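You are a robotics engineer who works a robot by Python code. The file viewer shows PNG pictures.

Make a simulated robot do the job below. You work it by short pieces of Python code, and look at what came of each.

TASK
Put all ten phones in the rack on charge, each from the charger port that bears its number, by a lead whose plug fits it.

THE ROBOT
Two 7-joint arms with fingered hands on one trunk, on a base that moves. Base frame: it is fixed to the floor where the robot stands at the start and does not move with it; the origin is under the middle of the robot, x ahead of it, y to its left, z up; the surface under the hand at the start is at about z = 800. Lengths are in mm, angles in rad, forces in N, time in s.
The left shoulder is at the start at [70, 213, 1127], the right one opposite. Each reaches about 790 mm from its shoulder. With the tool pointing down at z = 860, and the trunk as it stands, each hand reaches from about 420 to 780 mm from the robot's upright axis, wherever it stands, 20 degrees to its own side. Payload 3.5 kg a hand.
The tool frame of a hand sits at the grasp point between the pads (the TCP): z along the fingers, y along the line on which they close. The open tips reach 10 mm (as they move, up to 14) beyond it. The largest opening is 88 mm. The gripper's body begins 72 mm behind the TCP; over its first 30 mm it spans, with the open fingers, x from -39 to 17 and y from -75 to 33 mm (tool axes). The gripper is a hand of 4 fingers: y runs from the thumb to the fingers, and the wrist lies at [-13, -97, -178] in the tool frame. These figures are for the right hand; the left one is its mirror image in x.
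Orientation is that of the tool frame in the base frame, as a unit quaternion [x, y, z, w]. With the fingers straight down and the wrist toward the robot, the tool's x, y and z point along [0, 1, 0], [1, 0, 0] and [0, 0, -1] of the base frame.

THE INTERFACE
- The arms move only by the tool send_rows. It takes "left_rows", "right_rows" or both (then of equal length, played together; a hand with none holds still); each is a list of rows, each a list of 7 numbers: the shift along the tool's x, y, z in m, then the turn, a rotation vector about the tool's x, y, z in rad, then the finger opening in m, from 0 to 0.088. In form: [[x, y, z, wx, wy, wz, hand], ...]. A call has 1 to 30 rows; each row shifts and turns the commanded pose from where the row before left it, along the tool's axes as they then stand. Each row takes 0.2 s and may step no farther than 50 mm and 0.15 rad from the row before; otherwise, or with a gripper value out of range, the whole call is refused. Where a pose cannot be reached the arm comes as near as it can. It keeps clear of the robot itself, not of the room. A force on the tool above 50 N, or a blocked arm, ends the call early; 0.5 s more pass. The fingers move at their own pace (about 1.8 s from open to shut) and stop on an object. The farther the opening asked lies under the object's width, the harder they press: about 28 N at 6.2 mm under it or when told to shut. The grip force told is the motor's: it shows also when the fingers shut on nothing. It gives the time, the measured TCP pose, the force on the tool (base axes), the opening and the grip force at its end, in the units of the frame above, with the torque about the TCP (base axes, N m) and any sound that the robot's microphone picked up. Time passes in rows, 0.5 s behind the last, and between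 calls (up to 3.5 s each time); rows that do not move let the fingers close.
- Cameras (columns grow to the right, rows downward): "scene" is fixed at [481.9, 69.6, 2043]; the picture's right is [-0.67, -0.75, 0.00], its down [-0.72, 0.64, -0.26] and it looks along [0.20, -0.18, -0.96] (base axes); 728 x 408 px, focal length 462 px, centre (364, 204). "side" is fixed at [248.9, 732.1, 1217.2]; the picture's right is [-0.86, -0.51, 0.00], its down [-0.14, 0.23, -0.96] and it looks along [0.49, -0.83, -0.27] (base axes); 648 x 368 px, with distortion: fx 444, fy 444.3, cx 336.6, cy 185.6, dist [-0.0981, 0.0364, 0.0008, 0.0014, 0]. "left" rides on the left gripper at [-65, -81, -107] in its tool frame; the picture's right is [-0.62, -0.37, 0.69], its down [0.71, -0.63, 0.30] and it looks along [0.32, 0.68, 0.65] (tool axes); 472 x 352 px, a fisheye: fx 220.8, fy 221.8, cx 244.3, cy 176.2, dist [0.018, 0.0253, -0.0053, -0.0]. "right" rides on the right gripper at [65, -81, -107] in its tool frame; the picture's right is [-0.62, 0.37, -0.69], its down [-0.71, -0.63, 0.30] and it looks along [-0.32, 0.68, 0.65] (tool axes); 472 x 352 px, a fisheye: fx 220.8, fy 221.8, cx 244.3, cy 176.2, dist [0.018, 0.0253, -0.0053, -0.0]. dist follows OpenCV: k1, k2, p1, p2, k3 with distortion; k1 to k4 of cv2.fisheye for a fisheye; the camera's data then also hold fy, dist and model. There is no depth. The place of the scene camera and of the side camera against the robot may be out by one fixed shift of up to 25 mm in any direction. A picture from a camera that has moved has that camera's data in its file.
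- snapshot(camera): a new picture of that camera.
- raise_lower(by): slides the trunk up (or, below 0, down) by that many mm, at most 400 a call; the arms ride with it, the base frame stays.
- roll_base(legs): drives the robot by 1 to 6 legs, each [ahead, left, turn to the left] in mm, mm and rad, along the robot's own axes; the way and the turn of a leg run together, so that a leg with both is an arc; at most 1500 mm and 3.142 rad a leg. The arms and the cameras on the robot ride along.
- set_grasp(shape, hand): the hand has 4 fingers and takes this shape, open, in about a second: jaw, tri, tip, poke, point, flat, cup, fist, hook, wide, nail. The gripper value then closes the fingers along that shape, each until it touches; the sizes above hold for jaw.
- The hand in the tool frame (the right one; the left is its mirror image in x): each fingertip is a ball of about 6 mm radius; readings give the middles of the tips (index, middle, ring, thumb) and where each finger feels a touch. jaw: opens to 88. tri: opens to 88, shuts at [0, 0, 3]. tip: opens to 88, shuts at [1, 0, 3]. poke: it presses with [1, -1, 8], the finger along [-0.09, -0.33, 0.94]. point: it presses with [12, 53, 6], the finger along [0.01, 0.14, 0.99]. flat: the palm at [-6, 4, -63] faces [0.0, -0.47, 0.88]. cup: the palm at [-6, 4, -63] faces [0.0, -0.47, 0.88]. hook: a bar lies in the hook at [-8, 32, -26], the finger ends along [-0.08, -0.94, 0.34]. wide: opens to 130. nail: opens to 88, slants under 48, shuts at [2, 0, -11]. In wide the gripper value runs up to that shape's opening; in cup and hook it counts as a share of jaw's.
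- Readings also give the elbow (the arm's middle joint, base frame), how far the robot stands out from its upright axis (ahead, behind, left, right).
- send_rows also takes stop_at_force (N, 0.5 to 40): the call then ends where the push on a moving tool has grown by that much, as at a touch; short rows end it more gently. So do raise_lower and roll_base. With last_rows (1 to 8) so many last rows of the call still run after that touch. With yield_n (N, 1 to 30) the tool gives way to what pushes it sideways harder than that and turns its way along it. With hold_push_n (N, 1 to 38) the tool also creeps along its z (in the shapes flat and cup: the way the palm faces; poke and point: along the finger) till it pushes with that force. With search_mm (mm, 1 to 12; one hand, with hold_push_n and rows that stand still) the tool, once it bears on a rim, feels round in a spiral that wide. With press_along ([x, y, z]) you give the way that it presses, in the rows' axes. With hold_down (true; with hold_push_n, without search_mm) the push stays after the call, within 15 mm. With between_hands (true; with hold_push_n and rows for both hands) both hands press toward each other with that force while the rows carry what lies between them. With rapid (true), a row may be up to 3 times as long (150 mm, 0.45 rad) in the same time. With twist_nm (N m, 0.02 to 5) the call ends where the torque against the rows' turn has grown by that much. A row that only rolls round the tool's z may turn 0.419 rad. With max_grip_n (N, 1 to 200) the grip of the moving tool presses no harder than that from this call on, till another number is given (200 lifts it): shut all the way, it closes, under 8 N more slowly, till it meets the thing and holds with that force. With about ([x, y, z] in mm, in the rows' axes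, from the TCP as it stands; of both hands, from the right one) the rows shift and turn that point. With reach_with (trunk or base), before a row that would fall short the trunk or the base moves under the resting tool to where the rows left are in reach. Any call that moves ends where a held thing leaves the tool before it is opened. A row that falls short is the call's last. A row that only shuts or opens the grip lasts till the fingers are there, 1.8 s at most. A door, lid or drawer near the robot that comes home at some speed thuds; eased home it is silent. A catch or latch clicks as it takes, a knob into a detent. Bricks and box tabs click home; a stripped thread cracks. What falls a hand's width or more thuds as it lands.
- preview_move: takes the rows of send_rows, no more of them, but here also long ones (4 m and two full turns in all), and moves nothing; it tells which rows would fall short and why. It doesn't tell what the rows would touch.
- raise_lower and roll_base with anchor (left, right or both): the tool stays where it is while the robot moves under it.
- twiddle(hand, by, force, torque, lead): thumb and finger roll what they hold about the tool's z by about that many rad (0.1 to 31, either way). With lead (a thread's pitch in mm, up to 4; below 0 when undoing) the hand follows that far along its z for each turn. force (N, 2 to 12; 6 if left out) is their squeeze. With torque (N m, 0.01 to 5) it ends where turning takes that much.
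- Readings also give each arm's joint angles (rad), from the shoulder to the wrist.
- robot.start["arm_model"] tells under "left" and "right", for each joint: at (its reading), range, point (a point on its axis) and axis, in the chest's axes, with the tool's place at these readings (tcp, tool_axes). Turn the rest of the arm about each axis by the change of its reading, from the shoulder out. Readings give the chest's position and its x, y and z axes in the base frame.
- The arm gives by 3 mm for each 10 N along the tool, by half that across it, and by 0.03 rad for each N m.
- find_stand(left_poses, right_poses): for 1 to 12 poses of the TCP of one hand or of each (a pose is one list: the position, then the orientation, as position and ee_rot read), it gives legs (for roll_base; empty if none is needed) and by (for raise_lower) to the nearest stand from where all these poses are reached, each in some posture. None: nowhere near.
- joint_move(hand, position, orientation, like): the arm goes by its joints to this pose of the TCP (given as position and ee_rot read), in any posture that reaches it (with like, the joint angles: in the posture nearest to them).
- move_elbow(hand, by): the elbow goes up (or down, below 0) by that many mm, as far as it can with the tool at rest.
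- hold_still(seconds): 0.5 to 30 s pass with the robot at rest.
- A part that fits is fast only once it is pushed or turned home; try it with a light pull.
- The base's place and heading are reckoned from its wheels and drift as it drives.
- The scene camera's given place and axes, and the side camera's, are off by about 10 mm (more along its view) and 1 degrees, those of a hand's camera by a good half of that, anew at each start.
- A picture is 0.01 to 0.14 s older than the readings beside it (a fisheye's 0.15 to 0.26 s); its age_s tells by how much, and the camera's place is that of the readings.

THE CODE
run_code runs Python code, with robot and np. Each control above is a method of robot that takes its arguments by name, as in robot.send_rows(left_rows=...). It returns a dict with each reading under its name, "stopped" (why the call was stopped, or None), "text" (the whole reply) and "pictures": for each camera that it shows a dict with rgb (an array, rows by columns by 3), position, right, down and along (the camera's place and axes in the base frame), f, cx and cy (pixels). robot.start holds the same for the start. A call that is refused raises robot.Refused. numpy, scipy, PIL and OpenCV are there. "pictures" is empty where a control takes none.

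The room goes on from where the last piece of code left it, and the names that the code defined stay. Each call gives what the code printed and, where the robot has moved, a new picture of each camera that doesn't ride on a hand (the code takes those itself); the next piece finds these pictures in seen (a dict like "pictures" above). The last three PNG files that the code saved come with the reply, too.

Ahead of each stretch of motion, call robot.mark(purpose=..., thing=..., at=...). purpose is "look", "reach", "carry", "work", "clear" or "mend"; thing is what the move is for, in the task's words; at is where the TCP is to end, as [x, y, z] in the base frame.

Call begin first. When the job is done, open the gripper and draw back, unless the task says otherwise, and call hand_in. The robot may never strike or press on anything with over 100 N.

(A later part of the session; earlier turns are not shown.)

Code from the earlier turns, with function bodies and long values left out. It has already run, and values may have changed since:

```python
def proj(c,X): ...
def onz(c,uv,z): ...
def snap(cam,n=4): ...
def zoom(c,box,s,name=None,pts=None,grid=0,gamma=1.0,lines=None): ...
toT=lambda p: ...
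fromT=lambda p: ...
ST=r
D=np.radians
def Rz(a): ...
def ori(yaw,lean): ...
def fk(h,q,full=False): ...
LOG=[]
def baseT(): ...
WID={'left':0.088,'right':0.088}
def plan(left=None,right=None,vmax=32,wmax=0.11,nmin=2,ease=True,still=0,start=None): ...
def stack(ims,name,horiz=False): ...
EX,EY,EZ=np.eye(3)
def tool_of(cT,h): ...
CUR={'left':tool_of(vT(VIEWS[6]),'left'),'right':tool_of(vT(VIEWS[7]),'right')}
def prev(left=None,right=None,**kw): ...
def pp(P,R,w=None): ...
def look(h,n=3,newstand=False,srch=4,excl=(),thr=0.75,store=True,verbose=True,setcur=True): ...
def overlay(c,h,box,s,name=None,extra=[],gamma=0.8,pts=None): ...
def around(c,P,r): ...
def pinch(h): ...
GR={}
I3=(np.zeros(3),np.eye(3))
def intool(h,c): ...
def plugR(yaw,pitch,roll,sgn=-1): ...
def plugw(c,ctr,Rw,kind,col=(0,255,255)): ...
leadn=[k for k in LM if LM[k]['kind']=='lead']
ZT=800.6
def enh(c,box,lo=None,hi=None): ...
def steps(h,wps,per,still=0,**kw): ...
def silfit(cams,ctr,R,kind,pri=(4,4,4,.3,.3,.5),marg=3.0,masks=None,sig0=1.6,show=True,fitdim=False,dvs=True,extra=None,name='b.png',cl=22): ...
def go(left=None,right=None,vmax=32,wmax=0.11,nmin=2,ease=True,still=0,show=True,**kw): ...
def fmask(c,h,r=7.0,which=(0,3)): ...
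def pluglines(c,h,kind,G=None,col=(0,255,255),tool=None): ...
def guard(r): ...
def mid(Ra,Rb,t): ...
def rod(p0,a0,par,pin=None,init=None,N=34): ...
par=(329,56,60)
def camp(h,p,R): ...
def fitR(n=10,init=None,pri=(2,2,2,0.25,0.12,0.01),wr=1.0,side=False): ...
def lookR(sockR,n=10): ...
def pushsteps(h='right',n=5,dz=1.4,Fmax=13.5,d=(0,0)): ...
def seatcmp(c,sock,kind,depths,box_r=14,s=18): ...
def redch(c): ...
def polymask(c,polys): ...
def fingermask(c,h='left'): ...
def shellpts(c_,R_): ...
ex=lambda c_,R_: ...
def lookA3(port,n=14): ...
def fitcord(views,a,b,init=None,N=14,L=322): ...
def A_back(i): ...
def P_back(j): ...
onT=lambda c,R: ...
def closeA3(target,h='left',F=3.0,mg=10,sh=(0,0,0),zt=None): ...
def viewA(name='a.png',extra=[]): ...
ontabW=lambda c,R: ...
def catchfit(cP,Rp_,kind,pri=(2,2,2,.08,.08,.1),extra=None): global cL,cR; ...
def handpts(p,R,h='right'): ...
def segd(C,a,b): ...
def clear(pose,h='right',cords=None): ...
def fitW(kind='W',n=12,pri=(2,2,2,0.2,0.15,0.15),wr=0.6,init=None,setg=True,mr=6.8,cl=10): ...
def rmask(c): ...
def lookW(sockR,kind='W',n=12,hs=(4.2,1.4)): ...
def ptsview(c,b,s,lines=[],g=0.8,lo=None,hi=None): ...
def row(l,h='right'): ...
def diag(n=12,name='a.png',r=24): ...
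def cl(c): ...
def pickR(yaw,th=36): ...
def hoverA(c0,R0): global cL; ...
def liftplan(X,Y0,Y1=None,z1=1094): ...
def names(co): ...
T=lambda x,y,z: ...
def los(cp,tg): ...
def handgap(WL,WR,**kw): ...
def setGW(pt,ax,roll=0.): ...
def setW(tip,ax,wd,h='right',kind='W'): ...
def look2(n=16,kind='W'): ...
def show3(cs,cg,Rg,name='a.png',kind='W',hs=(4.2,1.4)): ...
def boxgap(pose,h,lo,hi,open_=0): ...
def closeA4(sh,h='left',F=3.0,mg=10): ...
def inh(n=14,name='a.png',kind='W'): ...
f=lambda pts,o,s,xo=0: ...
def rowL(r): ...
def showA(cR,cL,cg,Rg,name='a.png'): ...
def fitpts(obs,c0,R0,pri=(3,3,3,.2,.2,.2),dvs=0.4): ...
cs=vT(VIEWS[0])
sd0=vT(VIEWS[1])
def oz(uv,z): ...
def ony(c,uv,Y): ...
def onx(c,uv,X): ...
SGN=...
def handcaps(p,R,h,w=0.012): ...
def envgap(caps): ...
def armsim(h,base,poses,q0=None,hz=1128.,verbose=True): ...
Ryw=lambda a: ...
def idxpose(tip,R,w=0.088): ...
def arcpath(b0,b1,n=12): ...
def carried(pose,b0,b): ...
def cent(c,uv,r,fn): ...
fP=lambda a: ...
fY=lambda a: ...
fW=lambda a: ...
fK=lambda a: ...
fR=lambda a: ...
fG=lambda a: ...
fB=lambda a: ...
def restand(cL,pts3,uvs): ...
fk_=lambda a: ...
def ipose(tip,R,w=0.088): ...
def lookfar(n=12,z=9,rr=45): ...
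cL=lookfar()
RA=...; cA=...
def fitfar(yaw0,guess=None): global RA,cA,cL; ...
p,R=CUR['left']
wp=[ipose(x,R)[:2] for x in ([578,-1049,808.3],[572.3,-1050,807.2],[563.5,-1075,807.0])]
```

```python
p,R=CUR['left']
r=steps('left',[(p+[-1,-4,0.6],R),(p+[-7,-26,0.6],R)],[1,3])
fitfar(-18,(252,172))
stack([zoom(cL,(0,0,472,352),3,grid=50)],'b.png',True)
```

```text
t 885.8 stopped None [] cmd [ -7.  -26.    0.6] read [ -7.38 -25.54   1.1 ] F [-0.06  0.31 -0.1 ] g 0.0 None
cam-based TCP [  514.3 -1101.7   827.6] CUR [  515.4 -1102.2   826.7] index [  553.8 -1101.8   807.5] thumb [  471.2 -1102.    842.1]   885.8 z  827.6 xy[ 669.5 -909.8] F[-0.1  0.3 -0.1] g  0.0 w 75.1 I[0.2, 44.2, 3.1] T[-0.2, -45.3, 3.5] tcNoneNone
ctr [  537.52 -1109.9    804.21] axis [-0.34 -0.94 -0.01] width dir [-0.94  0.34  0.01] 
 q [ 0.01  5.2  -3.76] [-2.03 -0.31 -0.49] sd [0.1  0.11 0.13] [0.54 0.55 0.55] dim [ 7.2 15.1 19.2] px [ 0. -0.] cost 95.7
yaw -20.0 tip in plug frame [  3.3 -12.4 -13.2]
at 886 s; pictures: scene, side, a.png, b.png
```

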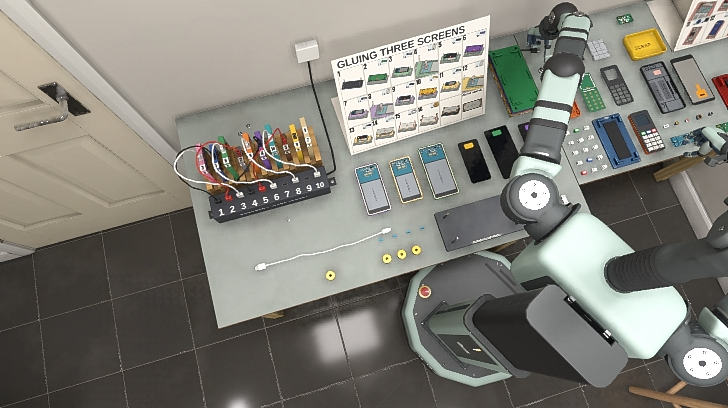

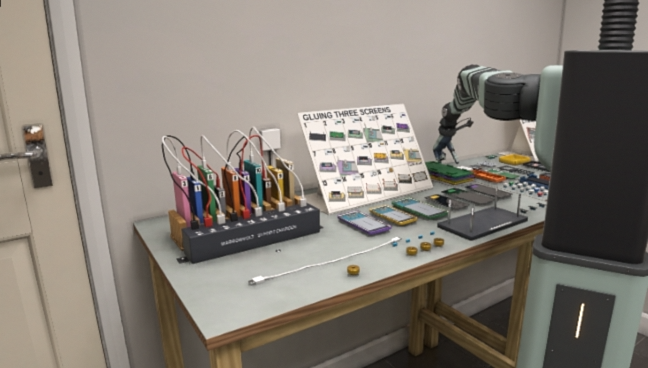

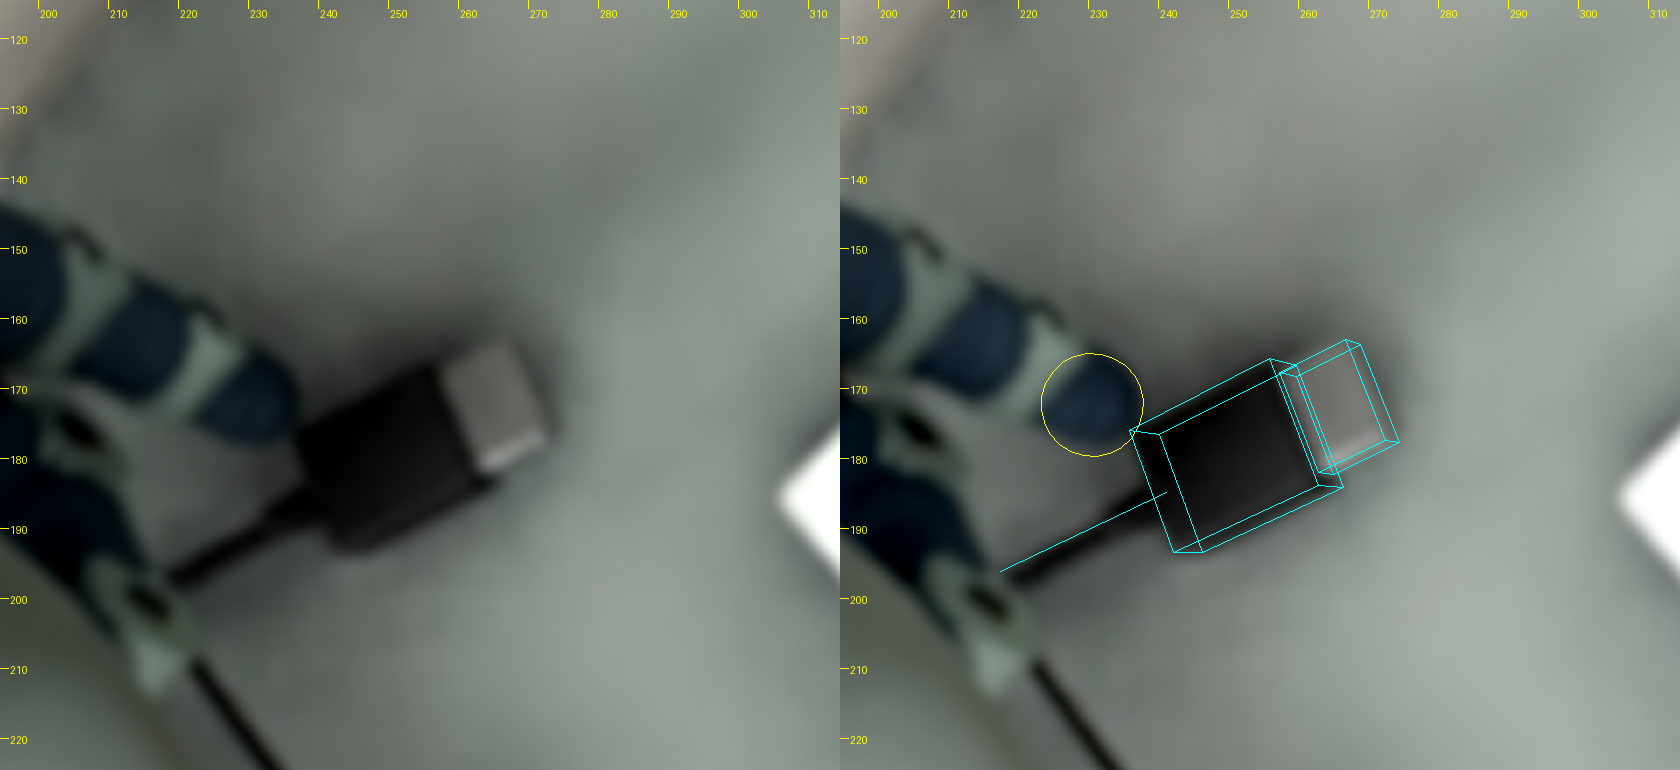

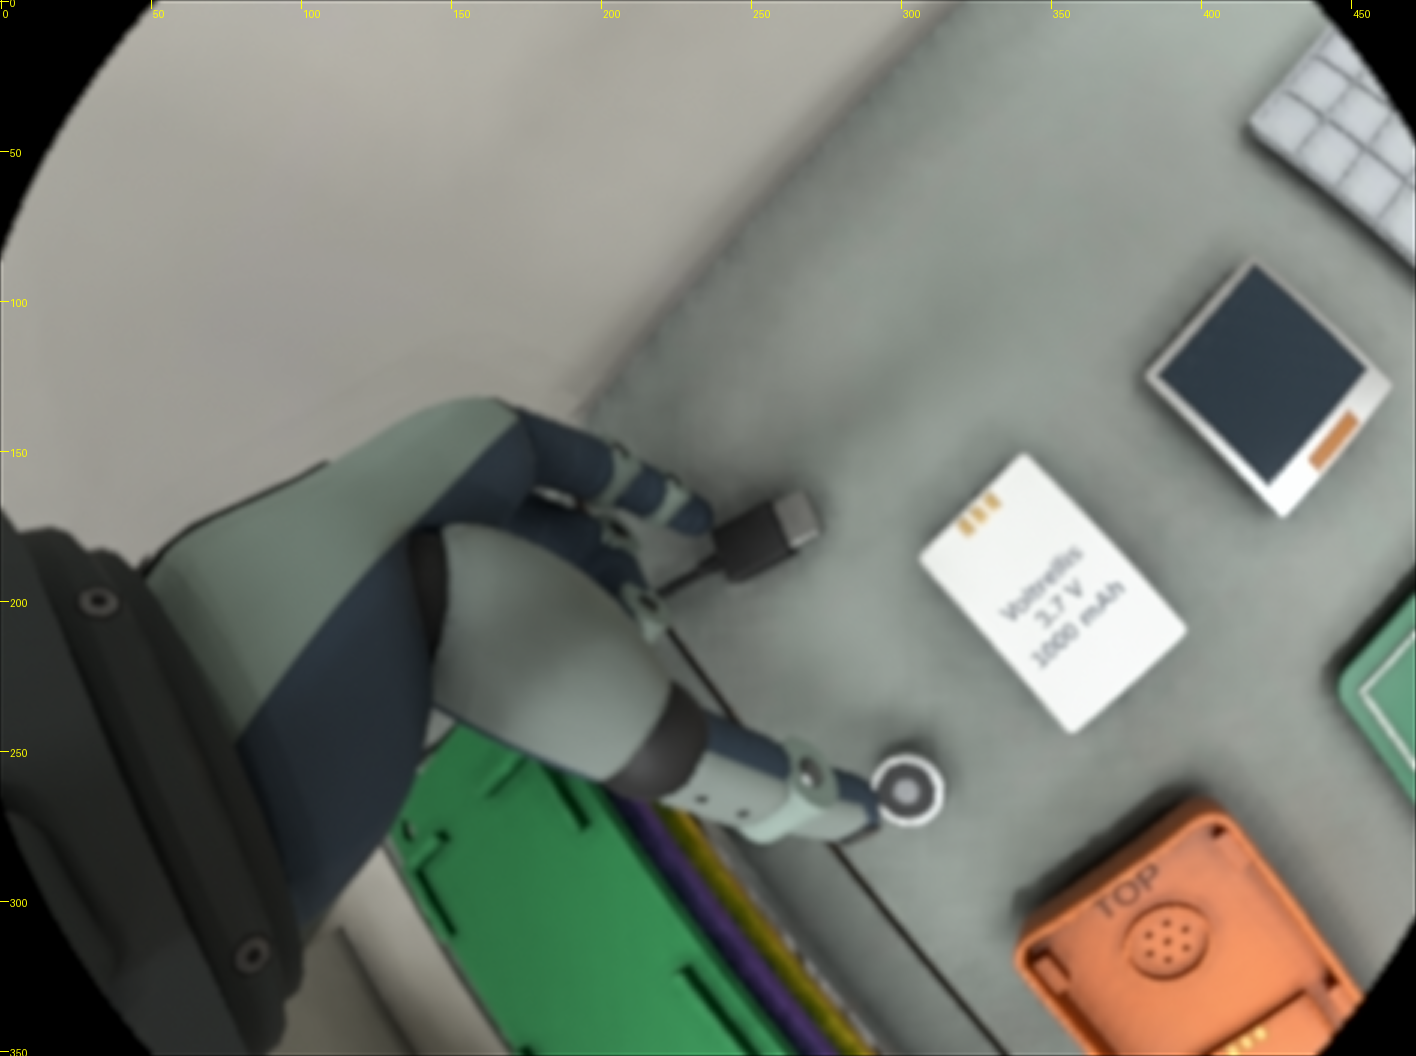

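```python
XW=615.;FRlo,FRhi=np.array([345,-1044,800.]),np.array([554,-946,839.])
ZF=798.8
yawK=D(-19);Rk=Rz(yawK)@Ryw(D(-1.5))@ori(0,D(-35));ax=Rz(yawK)@np.array([0,-1.,0])
c0=np.array([537.6,-1109.3,ZF+3.6]);tg=c0-5.2*ax
p,R=CUR['left']
W1=(p+[4,-4,14],mid(R,Rk,0.2),0.06);W2=pp([tg[0],tg[1],823],Rk,0.019)
for P_ in (W1,W2,pp([tg[0],tg[1],805],Rk,0.019)): print(envgap(handcaps(P_[0],P_[1],'left',P_[2])))
armsim('left',baseT(),[W1,W2,pp([tg[0],tg[1],805],Rk)])
rows,trj=plan(left=[W1,W2],start={h:(*CUR[h],WID[h]) for h in CUR});ws=[0.076]+[x[6] for x in rows['left_rows']]
for i in range(len(ws)): Pi,Ri=trj['left'][0][i],trj['left'][1][i].as_matrix();w=max(ws[i],0.076-0.0098*i);H=handcaps(Pi,Ri,'left',w);print(i,round(w,3),'thumb',H[0][0].round(),'index',H[3][0].round(),envgap(H))
prev(left=[W1,W2])
```

```text
{'wall': (35, 13), 'fr': (35, 10), 'sign': 144, 'tab': 81, 'low': 44}
{'wall': (21, 13), 'fr': (14, 9), 'sign': 47, 'tab': 42, 'low': 25}
{'wall': (21, 13), 'fr': (1, 2), 'sign': 49, 'tab': 24, 'low': 7}
q [ 1.89  0.6   0.26  0.92  0.5  -0.5   0.17] err 0.0 mg 0.88 sign 136 wall 79 zlow 988 elbow [ 298. -896. 1181.] wrist [  487. -1059.  1036.] reach 546
q [ 1.88  0.98  0.32  1.23 -0.1   0.04 -0.08] err 0.0 mg 1.08 sign 9 wall 84 zlow 913 elbow [ 335. -796. 1155.] wrist [ 482. -964.  962.] reach 514
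q [ 1.8   0.97  0.34  1.18 -0.14  0.05 -0.06] err 0.0 mg 1.15 sign 3 wall 84 zlow 895 elbow [ 335. -803. 1143.] wrist [ 482. -964.  944.] reach 520
0 0.076 thumb [  473. -1102.   844.] index [  553. -1106.   809.] {'wall': (36, 12), 'fr': (27, 10), 'sign': 165, 'tab': 72, 'low': 36}
1 0.072 thumb [  476. -1102.   847.] index [  553. -1108.   816.] {'wall': (36, 12), 'fr': (30, 10), 'sign': 160, 'tab': 76, 'low': 39}
2 0.063 thumb [  482. -1103.   852.] index [  551. -1112.   827.] {'wall': (36, 13), 'fr': (34, 10), 'sign': 149, 'tab': 82, 'low': 44}
3 0.055 thumb [  488. -1102.   850.] index [  551. -1113.   830.] {'wall': (34, 13), 'fr': (34, 10), 'sign': 132, 'tab': 79, 'low': 42}
4 0.048 thumb [  495. -1101.   847.] index [  551. -1114.   833.] {'wall': (33, 13), 'fr': (32, 10), 'sign': 115, 'tab': 75, 'low': 44}
5 0.041 thumb [  501. -1100.   843.] index [  552. -1114.   834.] {'wall': (31, 13), 'fr': (30, 10), 'sign': 98, 'tab': 70, 'low': 45}
6 0.034 thumb [  509. -1100.   839.] index [  552. -1113.   833.] {'wall': (28, 13), 'fr': (27, 10), 'sign': 82, 'tab': 63, 'low': 43}
7 0.027 thumb [  516. -1099.   833.] index [  553. -1112.   831.] {'wall': (25, 13), 'fr': (24, 9), 'sign': 65, 'tab': 55, 'low': 36}
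8 0.022 thumb [  522. -1099.   827.] index [  554. -1110.   827.] {'wall': (23, 13), 'fr': (17, 9), 'sign': 53, 'tab': 47, 'low': 29}
9 0.019 thumb [  526. -1099.   824.] index [  554. -1110.   825.] {'wall': (21, 13), 'fr': (14, 9), 'sign': 47, 'tab': 42, 'low': 25}
9 ['every row is in reach']
at 886 s; pictures: scene, side
```

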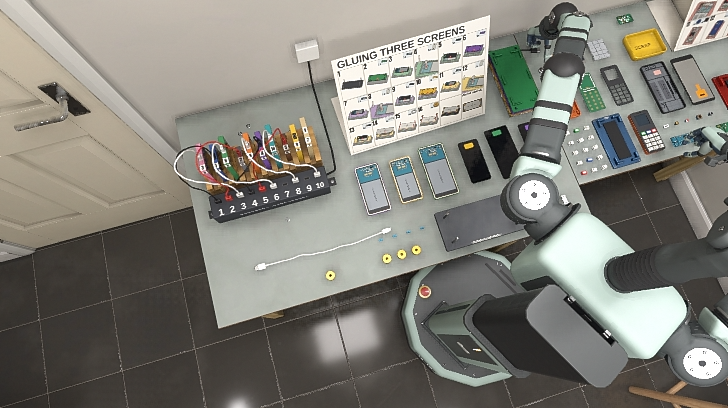

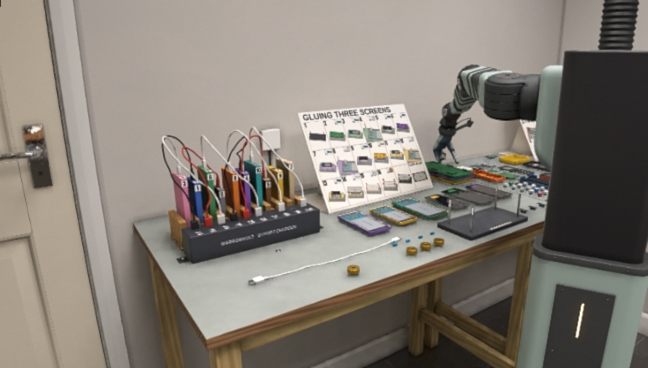

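```python
SGN0=SGN.copy();SGN=SGN0+[-4,-1,0]
for ln in (-35,-31,-28,-25):
    Rk=Rz(yawK)@Ryw(D(-1.5))@ori(0,D(ln));Pk=pp([tg[0],tg[1],805],Rk,0.019)
    print(ln,envgap(handcaps(Pk[0],Pk[1],'left',0.019)))
    for dq in (0,-0.3,-0.6):
        q=np.array(ST['left_joint angles'])+[0,0,dq,0,0,0,0];armsim('left',baseT(),[Pk],q)
print(toT(ST['left_elbow']))
sd2=dict(sd0,rgb=snap('side',12)['rgb']);cs2=dict(cs,rgb=snap('scene',12)['rgb'])
o=np.r_[baseT()[:2],0];A_=Rz(baseT()[2]);pts=fk('left',np.array(ST['left_joint angles']),True)[2]@A_.T+o+[0,0,ST['chest position'][2]]
def circs(c,P,r):
    d=P-c['position'];d/=np.linalg.norm(d);u=np.cross(d,EZ);u/=np.linalg.norm(u);v=np.cross(d,u);t=np.linspace(0,6.3,30)[:,None]
    return ([*proj(c,P+r*(np.cos(t)*u+np.sin(t)*v))],(255,0,255))
stack([zoom(sd2,(395,45,535,185),5,grid=20,lines=[circs(sd2,pts[i],45) for i in (3,4,5)]),zoom(cs2,(480,0,620,140),5,grid=20,lines=[circs(cs2,pts[i],45) for i in (3,4,5)])],'a.png',True)
```

```text
-35 {'wall': (21, 13), 'fr': (1, 2), 'sign': 48, 'tab': 24, 'low': 7}
q [ 1.8   0.96  0.34  1.18 -0.14  0.05 -0.06] err 0.0 mg 1.15 sign 0 wall 84 zlow 895 elbow [ 335. -803. 1143.] wrist [ 482. -964.  944.] reach 520
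q [ 1.83  0.91  0.21  1.18 -0.21  0.06  0.04] err 0.0 mg 1.14 sign 0 wall 84 zlow 895 elbow [ 332. -816. 1149.] wrist [ 482. -964.  944.] reach 520
q [ 1.84  0.85  0.1   1.17 -0.28  0.08  0.13] err 0.0 mg 1.12 sign 0 wall 84 zlow 895 elbow [ 329. -829. 1154.] wrist [ 482. -964.  944.] reach 520
-31 {'wall': (23, 13), 'fr': (5, 2), 'sign': 56, 'tab': 26, 'low': 8}
q [ 1.84  0.93  0.31  1.2  -0.07  0.06 -0.06] err 0.0 mg 1.13 sign 15 wall 88 zlow 903 elbow [ 333. -812. 1151.] wrist [ 479. -973.  952.] reach 519
q [ 1.87  0.87  0.18  1.19 -0.14  0.07  0.04] err 0.0 mg 1.1 sign 16 wall 88 zlow 903 elbow [ 329. -825. 1158.] wrist [ 479. -973.  952.] reach 519
q [ 1.88  0.81  0.07  1.19 -0.21  0.08  0.13] err 0.0 mg 1.09 sign 16 wall 88 zlow 903 elbow [ 325. -838. 1163.] wrist [ 479. -973.  952.] reach 519
-28 {'wall': (24, 13), 'fr': (8, 2), 'sign': 63, 'tab': 27, 'low': 8}
q [ 1.86  0.9   0.29  1.2  -0.01  0.07 -0.06] err 0.0 mg 1.1 sign 27 wall 91 zlow 908 elbow [ 331. -819. 1157.] wrist [ 476. -981.  957.] reach 518
q [ 1.89  0.84  0.16  1.2  -0.09  0.07  0.04] err 0.0 mg 1.08 sign 28 wall 91 zlow 908 elbow [ 326. -833. 1164.] wrist [ 476. -981.  957.] reach 518
q [ 1.9   0.78  0.05  1.2  -0.16  0.08  0.14] err 0.0 mg 1.07 sign 28 wall 91 zlow 908 elbow [ 322. -846. 1169.] wrist [ 476. -981.  957.] reach 518
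-25 {'wall': (25, 13), 'fr': (11, 2), 'sign': 71, 'tab': 28, 'low': 8}
q [ 1.88  0.87  0.27  1.21  0.04  0.07 -0.05] err 0.0 mg 1.09 sign 40 wall 93 zlow 913 elbow [ 328. -828. 1162.] wrist [ 473. -988.  962.] reach 517
q [ 1.9   0.8   0.14  1.21 -0.04  0.07  0.05] err 0.0 mg 1.07 sign 40 wall 93 zlow 913 elbow [ 323. -841. 1169.] wrist [ 473. -988.  962.] reach 517
q [ 1.91  0.74  0.03  1.2  -0.11  0.08  0.14] err 0.0 mg 1.06 sign 41 wall 93 zlow 913 elbow [ 318. -854. 1174.] wrist [ 473. -988.  962.] reach 517
[ 284.74 -924.07 1155.8 ]
at 886 s; pictures: a.png
```

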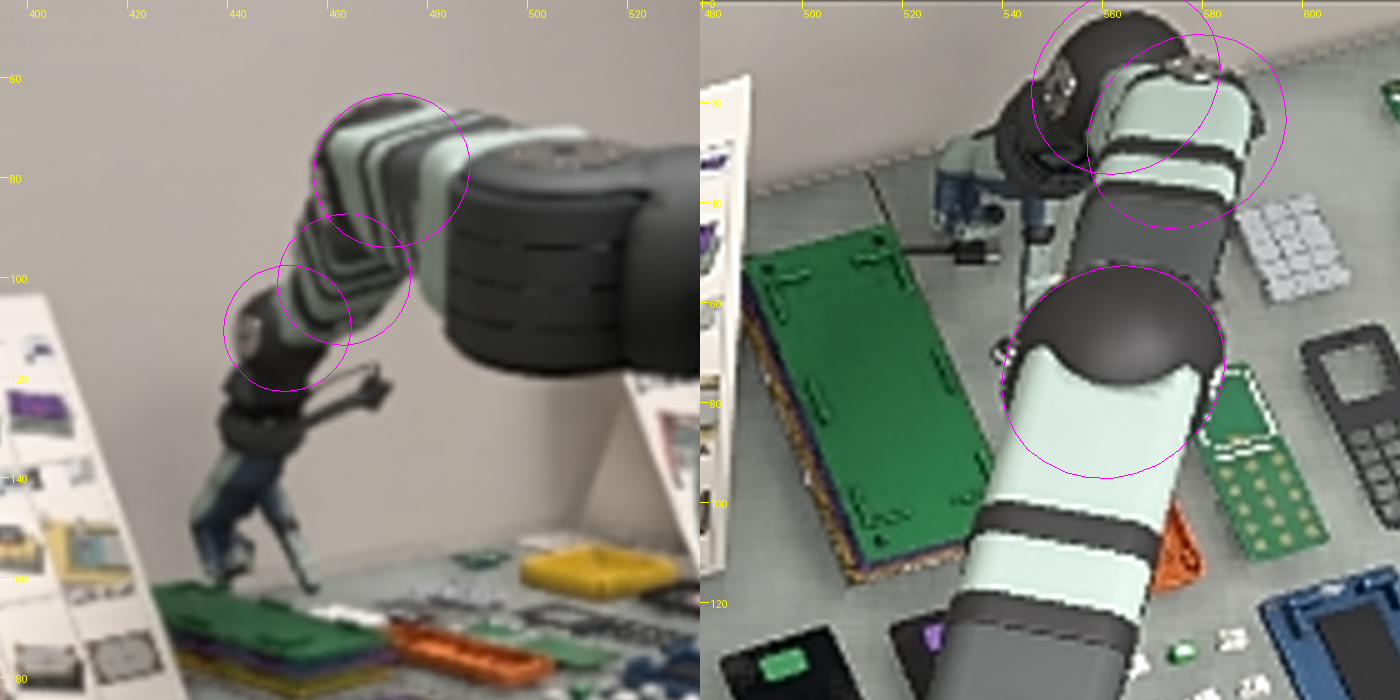

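```python
LEANK=-32
Rk=Rz(yawK)@Ryw(D(-1.5))@ori(0,D(LEANK));p,R=CUR['left']
W1=(p+[4,-4,14],mid(R,Rk,0.2),0.055);W2=pp([tg[0],tg[1],822],Rk,0.019)
robot.mark(purpose='reach',thing='large plug of the black lead for phone 9',at=fromT(W2[0]-[0,0,17]).tolist())
r=go(left=[W1,W2],still=1)
ZTs=ZT;ZT=ZF
cL=lookfar();CUR['left']=tool_of(cL,'left')
cA,RA=silfit([(cL,1.0)],c0,plugR(yawK,0,0,-1),'A',extra=lambda c,R:[(c[2]-ZT-3.6)/0.1],pri=(3,3,3,.15,.01,.01),cl=14,dvs=0.02,masks=[fmask(cL,'left',6.8)])
ZT=ZTs
print('yaw',np.degrees(np.arctan2(RA[0,2],-RA[1,2])).round(1),'pinch',pinch('left'),ST['left_fingertips'],toT(ST['left_elbow']))
b=around(cL,cA,36);e=enh(cL,b);stack([zoom(e,b,8,grid=10),overlay(e,'left',b,8,extra=plugw(cL,cA,RA,'A'))],'a.png',True)
```

```text
t 888.0 stopped: None []
  left T [  544.4 -1103.5   825. ] F [0.9 0.3 0.1] w 18.2 g 0.0 q [ 1.93  0.95  0.26  1.24 -0.07  0.06 -0.06] 
cam-based TCP [  543.1 -1102.7   825.1] CUR [  540.5 -1102.7   825.2] index [  550.4 -1107.    825. ] thumb [  534.2 -1101.5   823.8]   888.0 z  825.0 xy[ 694.4 -924.3] F[0.9 0.3 0.1] g  0.0 w 18.2 I[-1.3, 8.3, 1.3] T[-0.9, -8.8, 1.8] tcNoneNone
ctr [  539.37 -1105.66   802.4 ] axis [-0.31 -0.95 -0.  ] width dir [-0.95  0.31  0.  ] 
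 q [ 0.   -0.49 -4.02] [ 1.14 -0.04 -0.08] sd [0.1  0.22 0.1 ] [1.06 0.57 0.56] dim [ 7.2 15.1 19.2] px [ 0. -0.] cost 197.6
yaw -17.9 pinch [  541.85 -1104.36   821.89] [[-1.3, 8.3, 1.3], [7.0, -2.7, -42.1], [22.1, -6.9, -49.4], [-0.9, -8.8, 1.8]] [ 331.47 -805.44 1169.2 ]
at 888 s; pictures: scene, side, b.png, a.png
```

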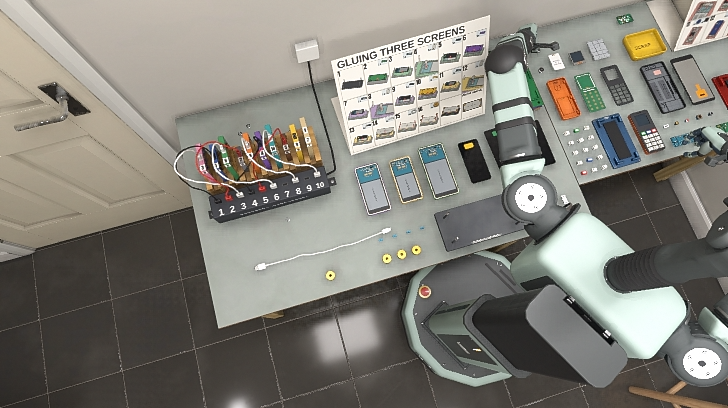

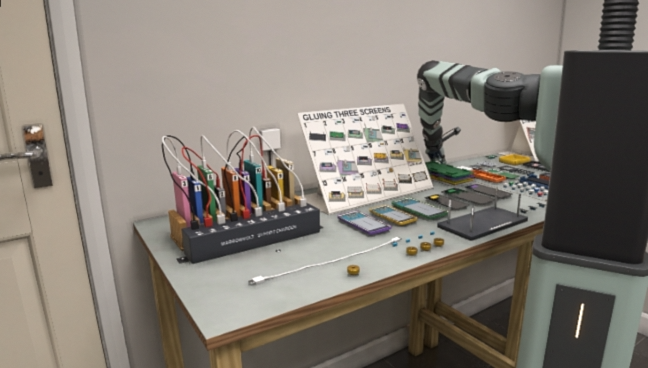

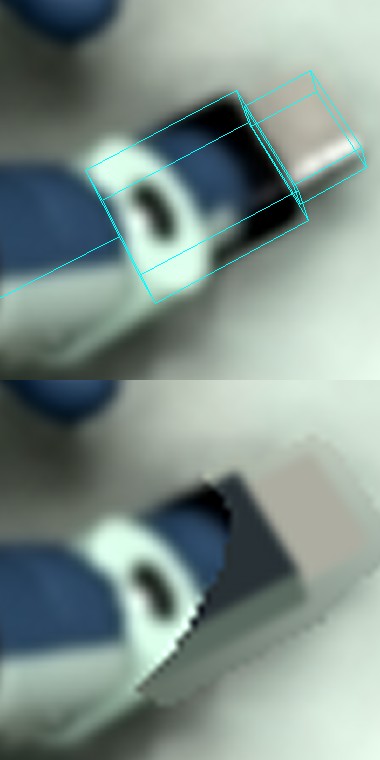

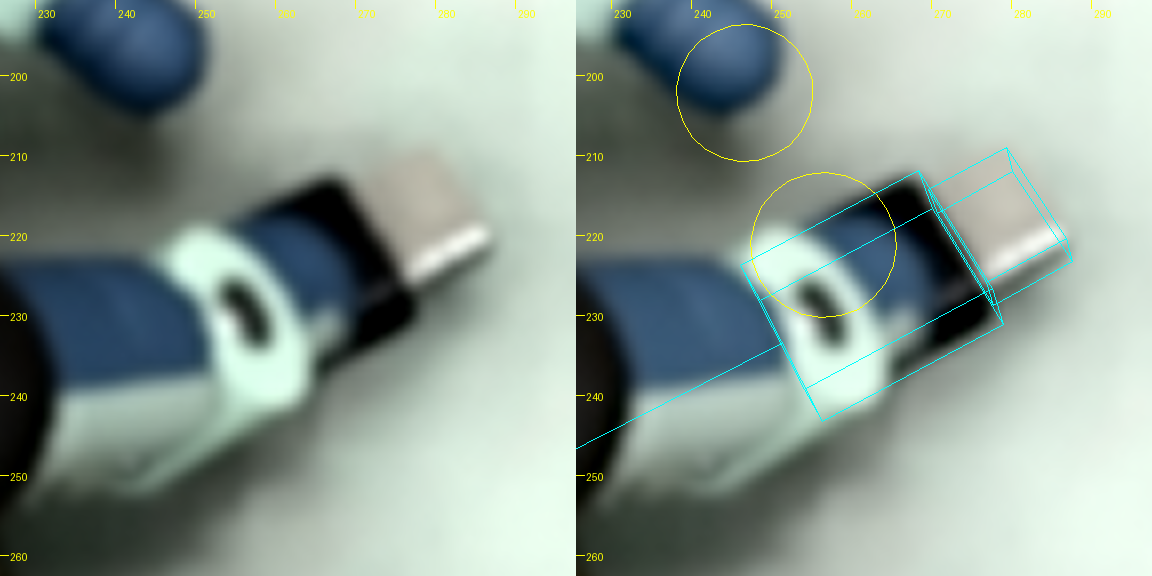

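```python
R=CUR['left'][1];t=cA-5.2*RA[:,2];t[2]=0;WID['left']=0.023
r=steps('left',[pp(t+[0,0,ZF+15],R),pp(t+[0,0,ZF+6.6],R)],[1,3],still=1,stop_at_force=3)
cL=lookfar();CUR['left']=tool_of(cL,'left')
ZT=ZF
cA,RA=silfit([(cL,1.0)],cA,RA,'A',extra=lambda c,R:[(c[2]-ZT-3.6)/0.1],pri=(3,3,3,.05,.01,.01),cl=14,dvs=0.02,masks=[fmask(cL,'left',7.5)])
ZT=ZTs
p,R=CUR['left'];print('pinch',pinch('left'),'plug in tool',R.T@(cA-p),'pinch in plug',RA.T@(pinch('left')-cA),ST['left_fingertips'])
b=around(cL,cA,36);e=enh(cL,b);stack([zoom(e,b,8,grid=10),overlay(e,'left',b,8,extra=plugw(cL,cA,RA,'A'))],'a.png',True)
```

```text
t 889.7 stopped stopped in row 5 (left hand): the force  [] cmd [ -0.89   3.65 -16.49] read [ -1.01   4.57 -14.  ] F [0.08 0.27 1.2 ] g 0.1 left_touch: [-, -, -, [5.0, -19.0, 8.8]]
cam-based TCP [  542.  -1099.5   811.1] CUR [  542.3 -1099.5   810.8] index [  557.3 -1106.8   809.4] thumb [  525.1 -1094.9   808.9]   889.7 z  811.0 xy[ 695.7 -919.8] F[0.1 0.3 1.2] g  0.1 w 22.4 I[-0.4, 16.8, 2.9] T[0.0, -17.5, 2.0] tcNone[5.0, -19.0, 8.8]
ctr [  541.59 -1106.79   802.41] axis [-0.29 -0.96 -0.02] width dir [-0.96  0.29 -0.  ] 
 q [ 0.01 -2.46  0.39] [ 1.3  -1.01  0.36] sd [0.1  0.11 0.06] [0.55 0.51 0.52] dim [ 7.2 15.1 19.2] px [0. 0.] cost 185.1
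pinch [  540.75 -1101.25   807.86] plug in tool [-1.31  1.71 11.12] pinch in plug [ 5.37  2.36 -5.17] [[-0.4, 16.8, 2.9], [6.8, -3.0, -39.0], [20.6, -6.2, -46.8], [0.0, -17.5, 2.0]]
at 890 s; pictures: scene, side, b.png, a.png
```

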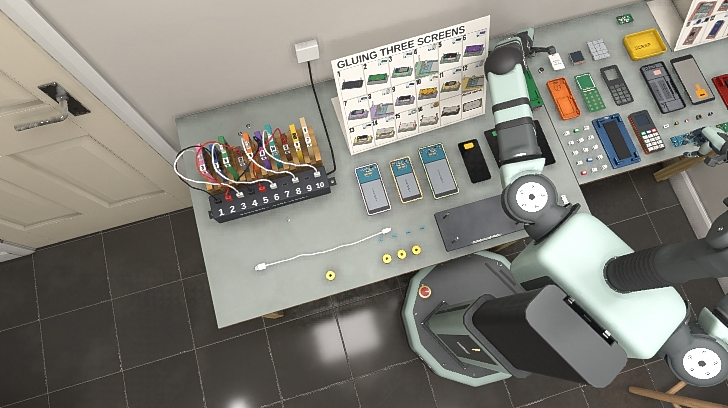

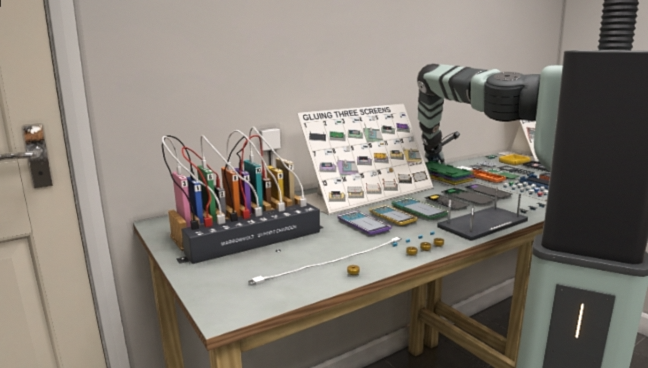

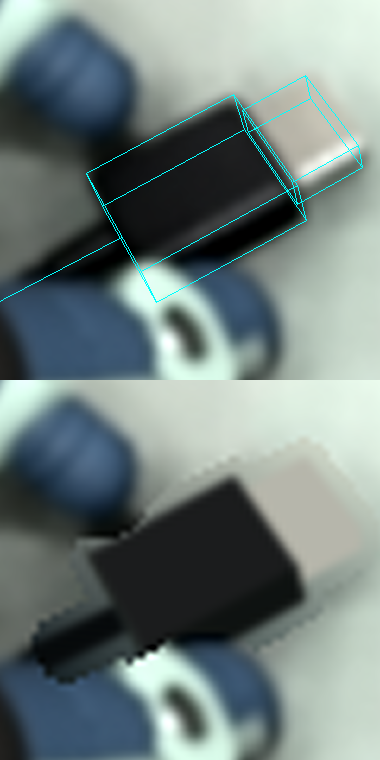

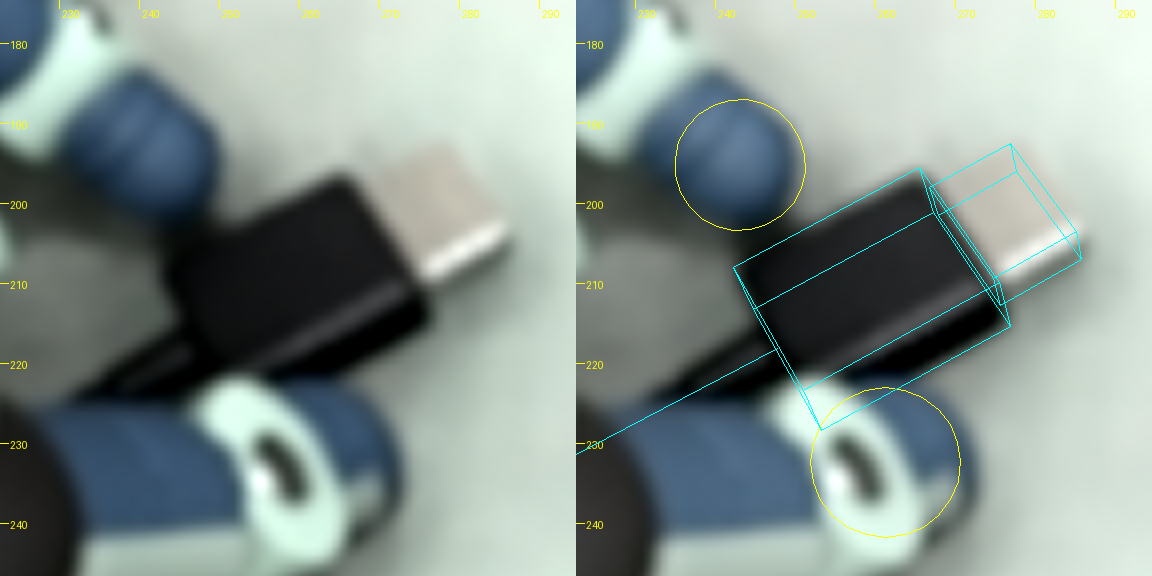

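```python
R=CUR['left'][1]
closeA4(R[:,1]*1.0+RA[:,2]*0.3)
GR['left']=(np.array([-2.2,-0.6,8.3]),Ryw(D(-(90+LEANK))))
viewA()
```

```text
t 891.6 stopped: None []
  left T [  543.5 -1100.7   810.7] F [-0.7  0.5  2.5] w 10.9 g 9.8 q [ 1.87  0.94  0.27  1.22 -0.1   0.07 -0.06]  [[0.1, 4.9, 3.6], -, -, [-0.1, -11.1, 4.3]]
moved [ 0.06 -1.79 -0.3 ] [[-0.6, 9.1, 2.4], [7.6, -3.0, -43.4], [21.6, -5.9, -50.7], [-1.7, -15.3, 2.0]]
at 892 s; pictures: scene, side, a.png
```

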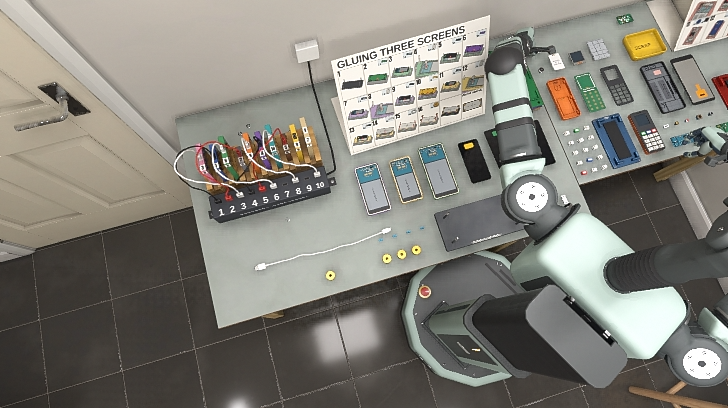

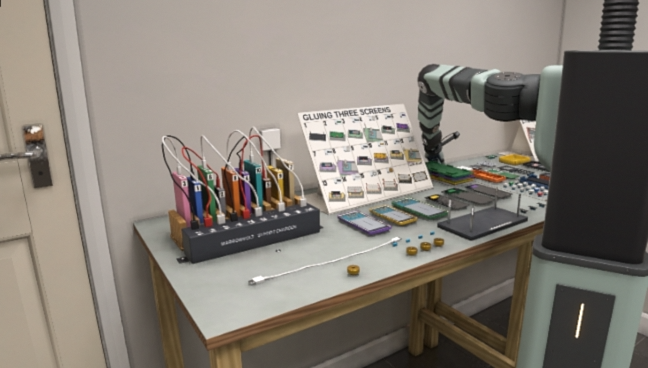

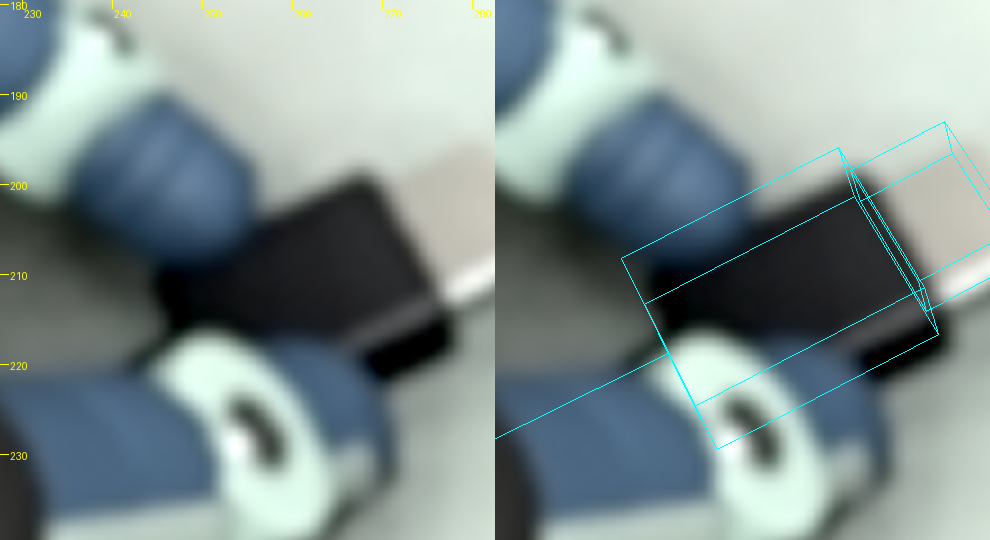

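```python
ct=intool('left',snap('left',16))
obs=[(ct,(-3.6,7.55,-9.6),(244.3,210.3),.6),(ct,(-3.6,7.55,9.6),(268,197.5),.6),(ct,(-3.6,-7.55,9.6),(277.2,212.6),.8),(ct,(3.6,-7.55,9.6),(278.2,218),.6)]
o_,R_=GR['left'];print('x_plug in tool',R_[:,0],(CUR['left'][1]@R_)[:,0])
sgn=np.sign((CUR['left'][1]@R_)[2,0])
obs=[(c,(-sgn*p[0],p[1],p[2]),uv,s_) for c,p,uv,s_ in obs]
o2,R2_=fitpts(obs,np.array([-2.4,-2.9,8.6]),R_,pri=(2,0.4,2,.08,.05,.08),dvs=0.1);print(o2,R2_)
GR['left']=(o2,R2_)
b=(235,180,300,240);e=enh(ct,b);stack([zoom(e,b,9,grid=10),zoom(e,b,9,lines=pluglines(ct,'left','A',tool=I3))],'a.png',True)
from scipy.optimize import minimize
for el in (20,40,60):
    for z in (1000,1050,1080,1110,1170):
        P_,a=rod(np.array([0.,z]),np.pi-D(el),par);print(el,z,'tip',P_[-1].round(),'Prear',P_[-2].round(),'ang',np.degrees(a[-1]).round()-180,'maxout',P_[:,0].min().round(),'top',P_[:,1].max().round())
```

```text
x_plug in tool [0.53 0.   0.85] [ 0.03 -0.01 -1.  ]
res [-1.2 -0.4 -0.3  0.   0.1  0.2  1.6  0.5] dv [-0.   -0.01]
[-2.86 -2.72  8.57] [[ 0.52  0.02 -0.86]
 [-0.05  1.   -0.  ]
 [ 0.86  0.05  0.52]]
20 1000 tip [-230.  799.] Prear [-202.  801.] ang 4.0 maxout -230.0 top 1003.0
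20 1050 tip [-182.  787.] Prear [-157.  799.] ang 25.0 maxout -182.0 top 1053.0
20 1080 tip [-132.  776.] Prear [-116.  799.] ang 55.0 maxout -132.0 top 1083.0
20 1110 tip [-46. 782.] Prear [-46. 810.] ang 90.0 maxout -46.0 top 1112.0
20 1170 tip [-46. 842.] Prear [-46. 870.] ang 90.0 maxout -46.0 top 1172.0
40 1000 tip [-223.  798.] Prear [-195.  801.] ang 5.0 maxout -223.0 top 1009.0
40 1050 tip [-172.  783.] Prear [-149.  799.] ang 35.0 maxout -172.0 top 1059.0
40 1080 tip [-89. 772.] Prear [-83. 799.] ang 78.0 maxout -89.0 top 1089.0
40 1110 tip [-50. 792.] Prear [-50. 820.] ang 90.0 maxout -50.0 top 1118.0
40 1170 tip [-50. 852.] Prear [-50. 880.] ang 90.0 maxout -50.0 top 1178.0
60 1000 tip [-214.  795.] Prear [-187.  800.] ang 10.0 maxout -214.0 top 1015.0
60 1050 tip [-152.  779.] Prear [-133.  799.] ang 47.0 maxout -152.0 top 1065.0
60 1080 tip [-53. 774.] Prear [-53. 802.] ang 90.0 maxout -53.0 top 1093.0
60 1110 tip [-51. 802.] Prear [-51. 830.] ang 90.0 maxout -51.0 top 1123.0
60 1170 tip [-51. 862.] Prear [-51. 890.] ang 90.0 maxout -51.0 top 1183.0
at 892 s; pictures: a.png
```

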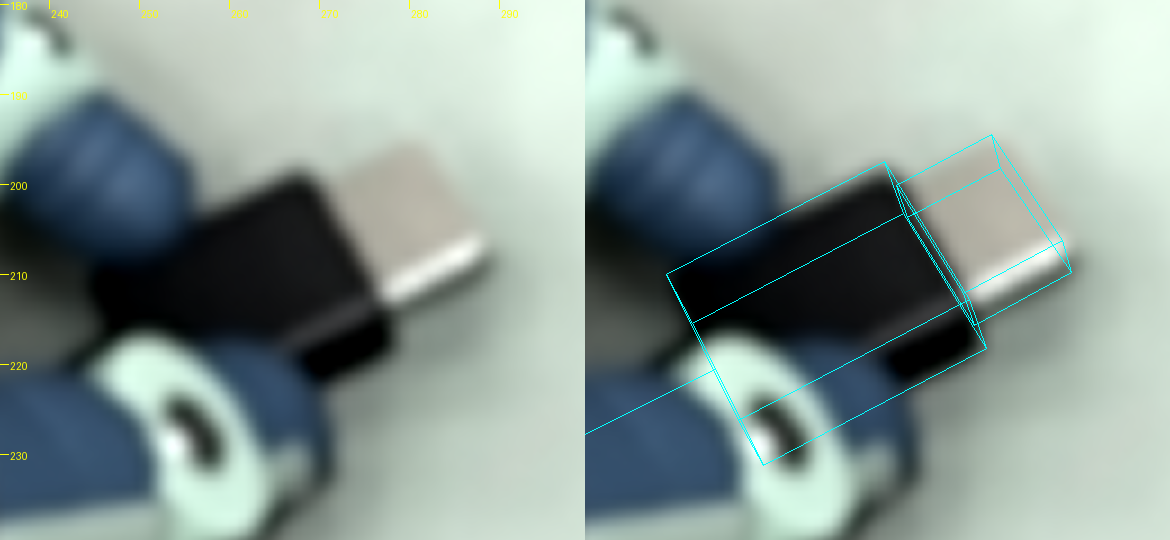

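```python
B9=np.array([-288,-345,0.]);bf=baseT()
Lt9=pp([128,-312,1178],ori(D(-100),D(8)));Rt9=pp([205,-480,930],ori(D(45),D(0)),0.021)
Lt=carried(Lt9,B9,bf);Rt_=(*carried(Rt9,B9,bf),0.021)
print(Lt[0],Rt_[0])
p=pinch('left')
WL=[pp(p+[1,1,28],Rz(D(-19))@ori(0,D(-29))),pp([550,-1095,930],ori(D(-22),D(-12))),pp([545,-1080,1060],ori(D(-35),D(5))),pp([522,-1070,1178],ori(D(-60),D(10)))]
WL2=[pp([300,-1105,1186],ori(D(-112),D(10))),Lt]
o,q=armsim('left',bf,WL+WL2)
for P_ in WL: print(envgap(handcaps(P_[0],P_[1],'left',0.012)))
armsim('right',bf,[Rt_])
prev(left=WL+WL2,right=[CUR['right']]*3+[ (CUR['right'][0]*0.6+0.4*Rt_[0],mid(CUR['right'][1],Rt_[1],0.4)),Rt_,Rt_])
for b in arcpath(bf,B9,9):
    pl=carried(Lt9,B9,b);pr=carried(Rt9,B9,b);hp=pl[0]+pl[1][:,0]*55
    print(b.round(2),'leg',int(np.hypot(35-b[0],-997-b[1])-270),'hang',hp[:2].round(),'R',pr[0].round(),envgap(handcaps(*pr,'right',0.02))['sign'],clear(pr,'right'))
```

```text
[   40.   -1144.8   1181.76] [  -73.31 -1290.14   933.8 ]
q [ 1.98  0.92  0.24  1.24  0.02  0.   -0.05] err 0.0 mg 0.98 sign 31 wall 83 zlow 940 elbow [ 330. -809. 1177.] wrist [ 483. -977.  988.] reach 513
q [ 2.27  0.73  0.11  1.25  0.37 -0.18 -0.14] err 0.0 mg 0.7 sign 102 wall 87 zlow 1056 elbow [ 302. -832. 1250.] wrist [  480. -1013.  1105.] reach 508
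q [ 2.49  0.51 -0.03  1.18  0.51 -0.47 -0.44] err 0.0 mg 0.47 sign 194 wall 102 zlow 1076 elbow [ 254. -845. 1315.] wrist [  464. -1028.  1242.] reach 515
q [ 2.68  0.49 -0.05  1.05  0.47 -0.8  -0.9 ] err 0.0 mg 0.29 sign 278 wall 109 zlow 1076 elbow [ 233. -814. 1348.] wrist [ 457. -996. 1359.] reach 532
q [ 2.76  0.81  0.82  1.52  1.05 -0.72 -1.62] err 0.0 mg 0.21 sign 311 wall 248 zlow 1076 elbow [ 266. -751. 1324.] wrist [  318. -1009.  1367.] reach 445
q [ 2.48  0.54  1.27  1.66  0.78 -0.95 -1.66] err 0.0 mg 0.49 sign 344 wall 329 zlow 1076 elbow [ 234. -847. 1335.] wrist [  129. -1105.  1360.] reach 430
{'wall': (19, 13), 'fr': (26, 9), 'sign': 60, 'tab': 57, 'low': 38}
{'wall': (17, 13), 'fr': (96, 0), 'sign': 110, 'tab': 157, 'low': 135}
{'wall': (28, 11), 'fr': (217, 0), 'sign': 172, 'tab': 289, 'low': 265}
{'wall': (57, 11), 'fr': (333, 0), 'sign': 210, 'tab': 407, 'low': 383}
q [ 2.49  0.27  0.14  2.   -0.2  -0.08 -0.84] err 0.0 mg 0.48 sign 692 wall 736 zlow 1063 elbow [ -314. -1153.  1339.] wrist [ -169. -1272.  1112.] reach 367
30 ['every row is in reach']
[-177.27 -789.32   -1.1 ] leg 26 hang [   56. -1197.] R [  -73. -1290.   934.] 604 {}
[-163.14 -730.82   -0.96] leg 61 hang [  124. -1103.] R [    8. -1213.   934.] 493 {}
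[-157.16 -670.94   -0.83] leg 108 hang [  178. -1000.] R [   79. -1125.   934.] 386 {}
[-159.45 -610.8    -0.69] leg 162 hang [ 218. -891.] R [  137. -1028.   934.] 289 {}
[-169.95 -551.54   -0.55] leg 220 hang [ 242. -777.] R [ 180. -924.  934.] 218 {}
[-188.48 -494.28   -0.41] leg 280 hang [ 250. -661.] R [ 210. -815.  934.] 187 {}
[-214.69 -440.1    -0.28] leg 340 hang [ 243. -545.] R [ 224. -704.  934.] 171 {}
[-248.07 -390.03   -0.14] leg 399 hang [ 220. -432.] R [ 222. -591.  934.] 169 {}
[-288. -345.    0.] leg 457 hang [ 181. -322.] R [ 205. -480.  934.] 181 {}
at 892 s; pictures: scene, side
```

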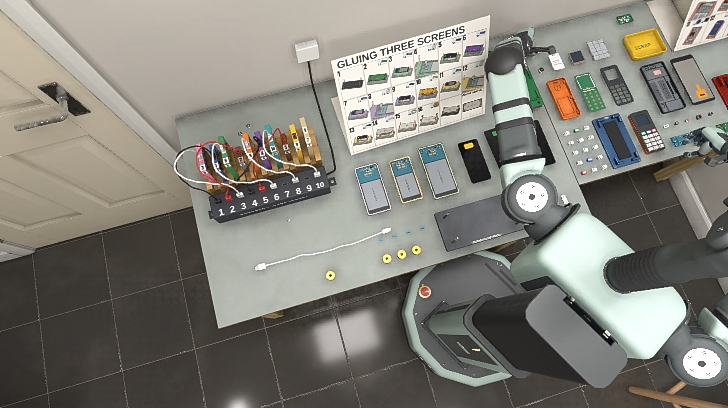

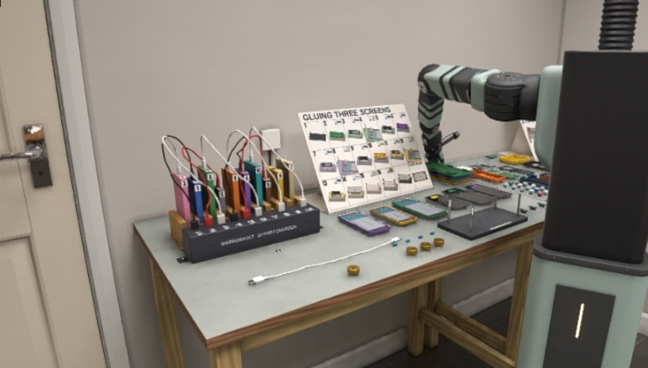

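```python
robot.mark(purpose='carry',thing='black lead for phone 9, out from behind the sign',at=fromT(WL[-1][0]).tolist())
r=guard(go(left=WL,vmax=28,max_grip_n=14))
print(row(LOG[-1],'left'))
cL=look('left',8,excl=leadn,verbose=False,store=False,setcur=False)
stack([zoom(cL,(0,0,472,352),2.2,grid=50)],'b.png',True)
sd2=dict(sd0,rgb=snap('side',8)['rgb'])
stack([zoom(sd2,(380,20,520,200),5,grid=20)],'a.png',True)
```

```text
pose from readings left [  30.63  -12.66 -172.63]
t 894.0 stopped: stopped in row 10 (left hand): the held thing left the tool; the commanded pose is now the measured one ['heard: thud']
  left T [  553.9 -1082.9  1009. ] F [-0.1  0.6 -0.3] w 0.1 g 1.3 q [ 2.45  0.6  -0.03  1.25  0.41 -0.34 -0.29] 
Traceback (most recent call last):
  File "code530", line 2, in <module>
    r=guard(go(left=WL,vmax=28,max_grip_n=14))
  File "code154", line 3, in guard
    if r['stopped'] and 'left the tool' in r['stopped']: raise Stopped(r['stopped'])
                                                         ^^^^^^^^^^^^^^^^^^^^^^^^^^^
Stopped: stopped in row 10 (left hand): the held thing left the tool; the commanded pose is now the measured one
at 894 s; pictures: scene, side
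```

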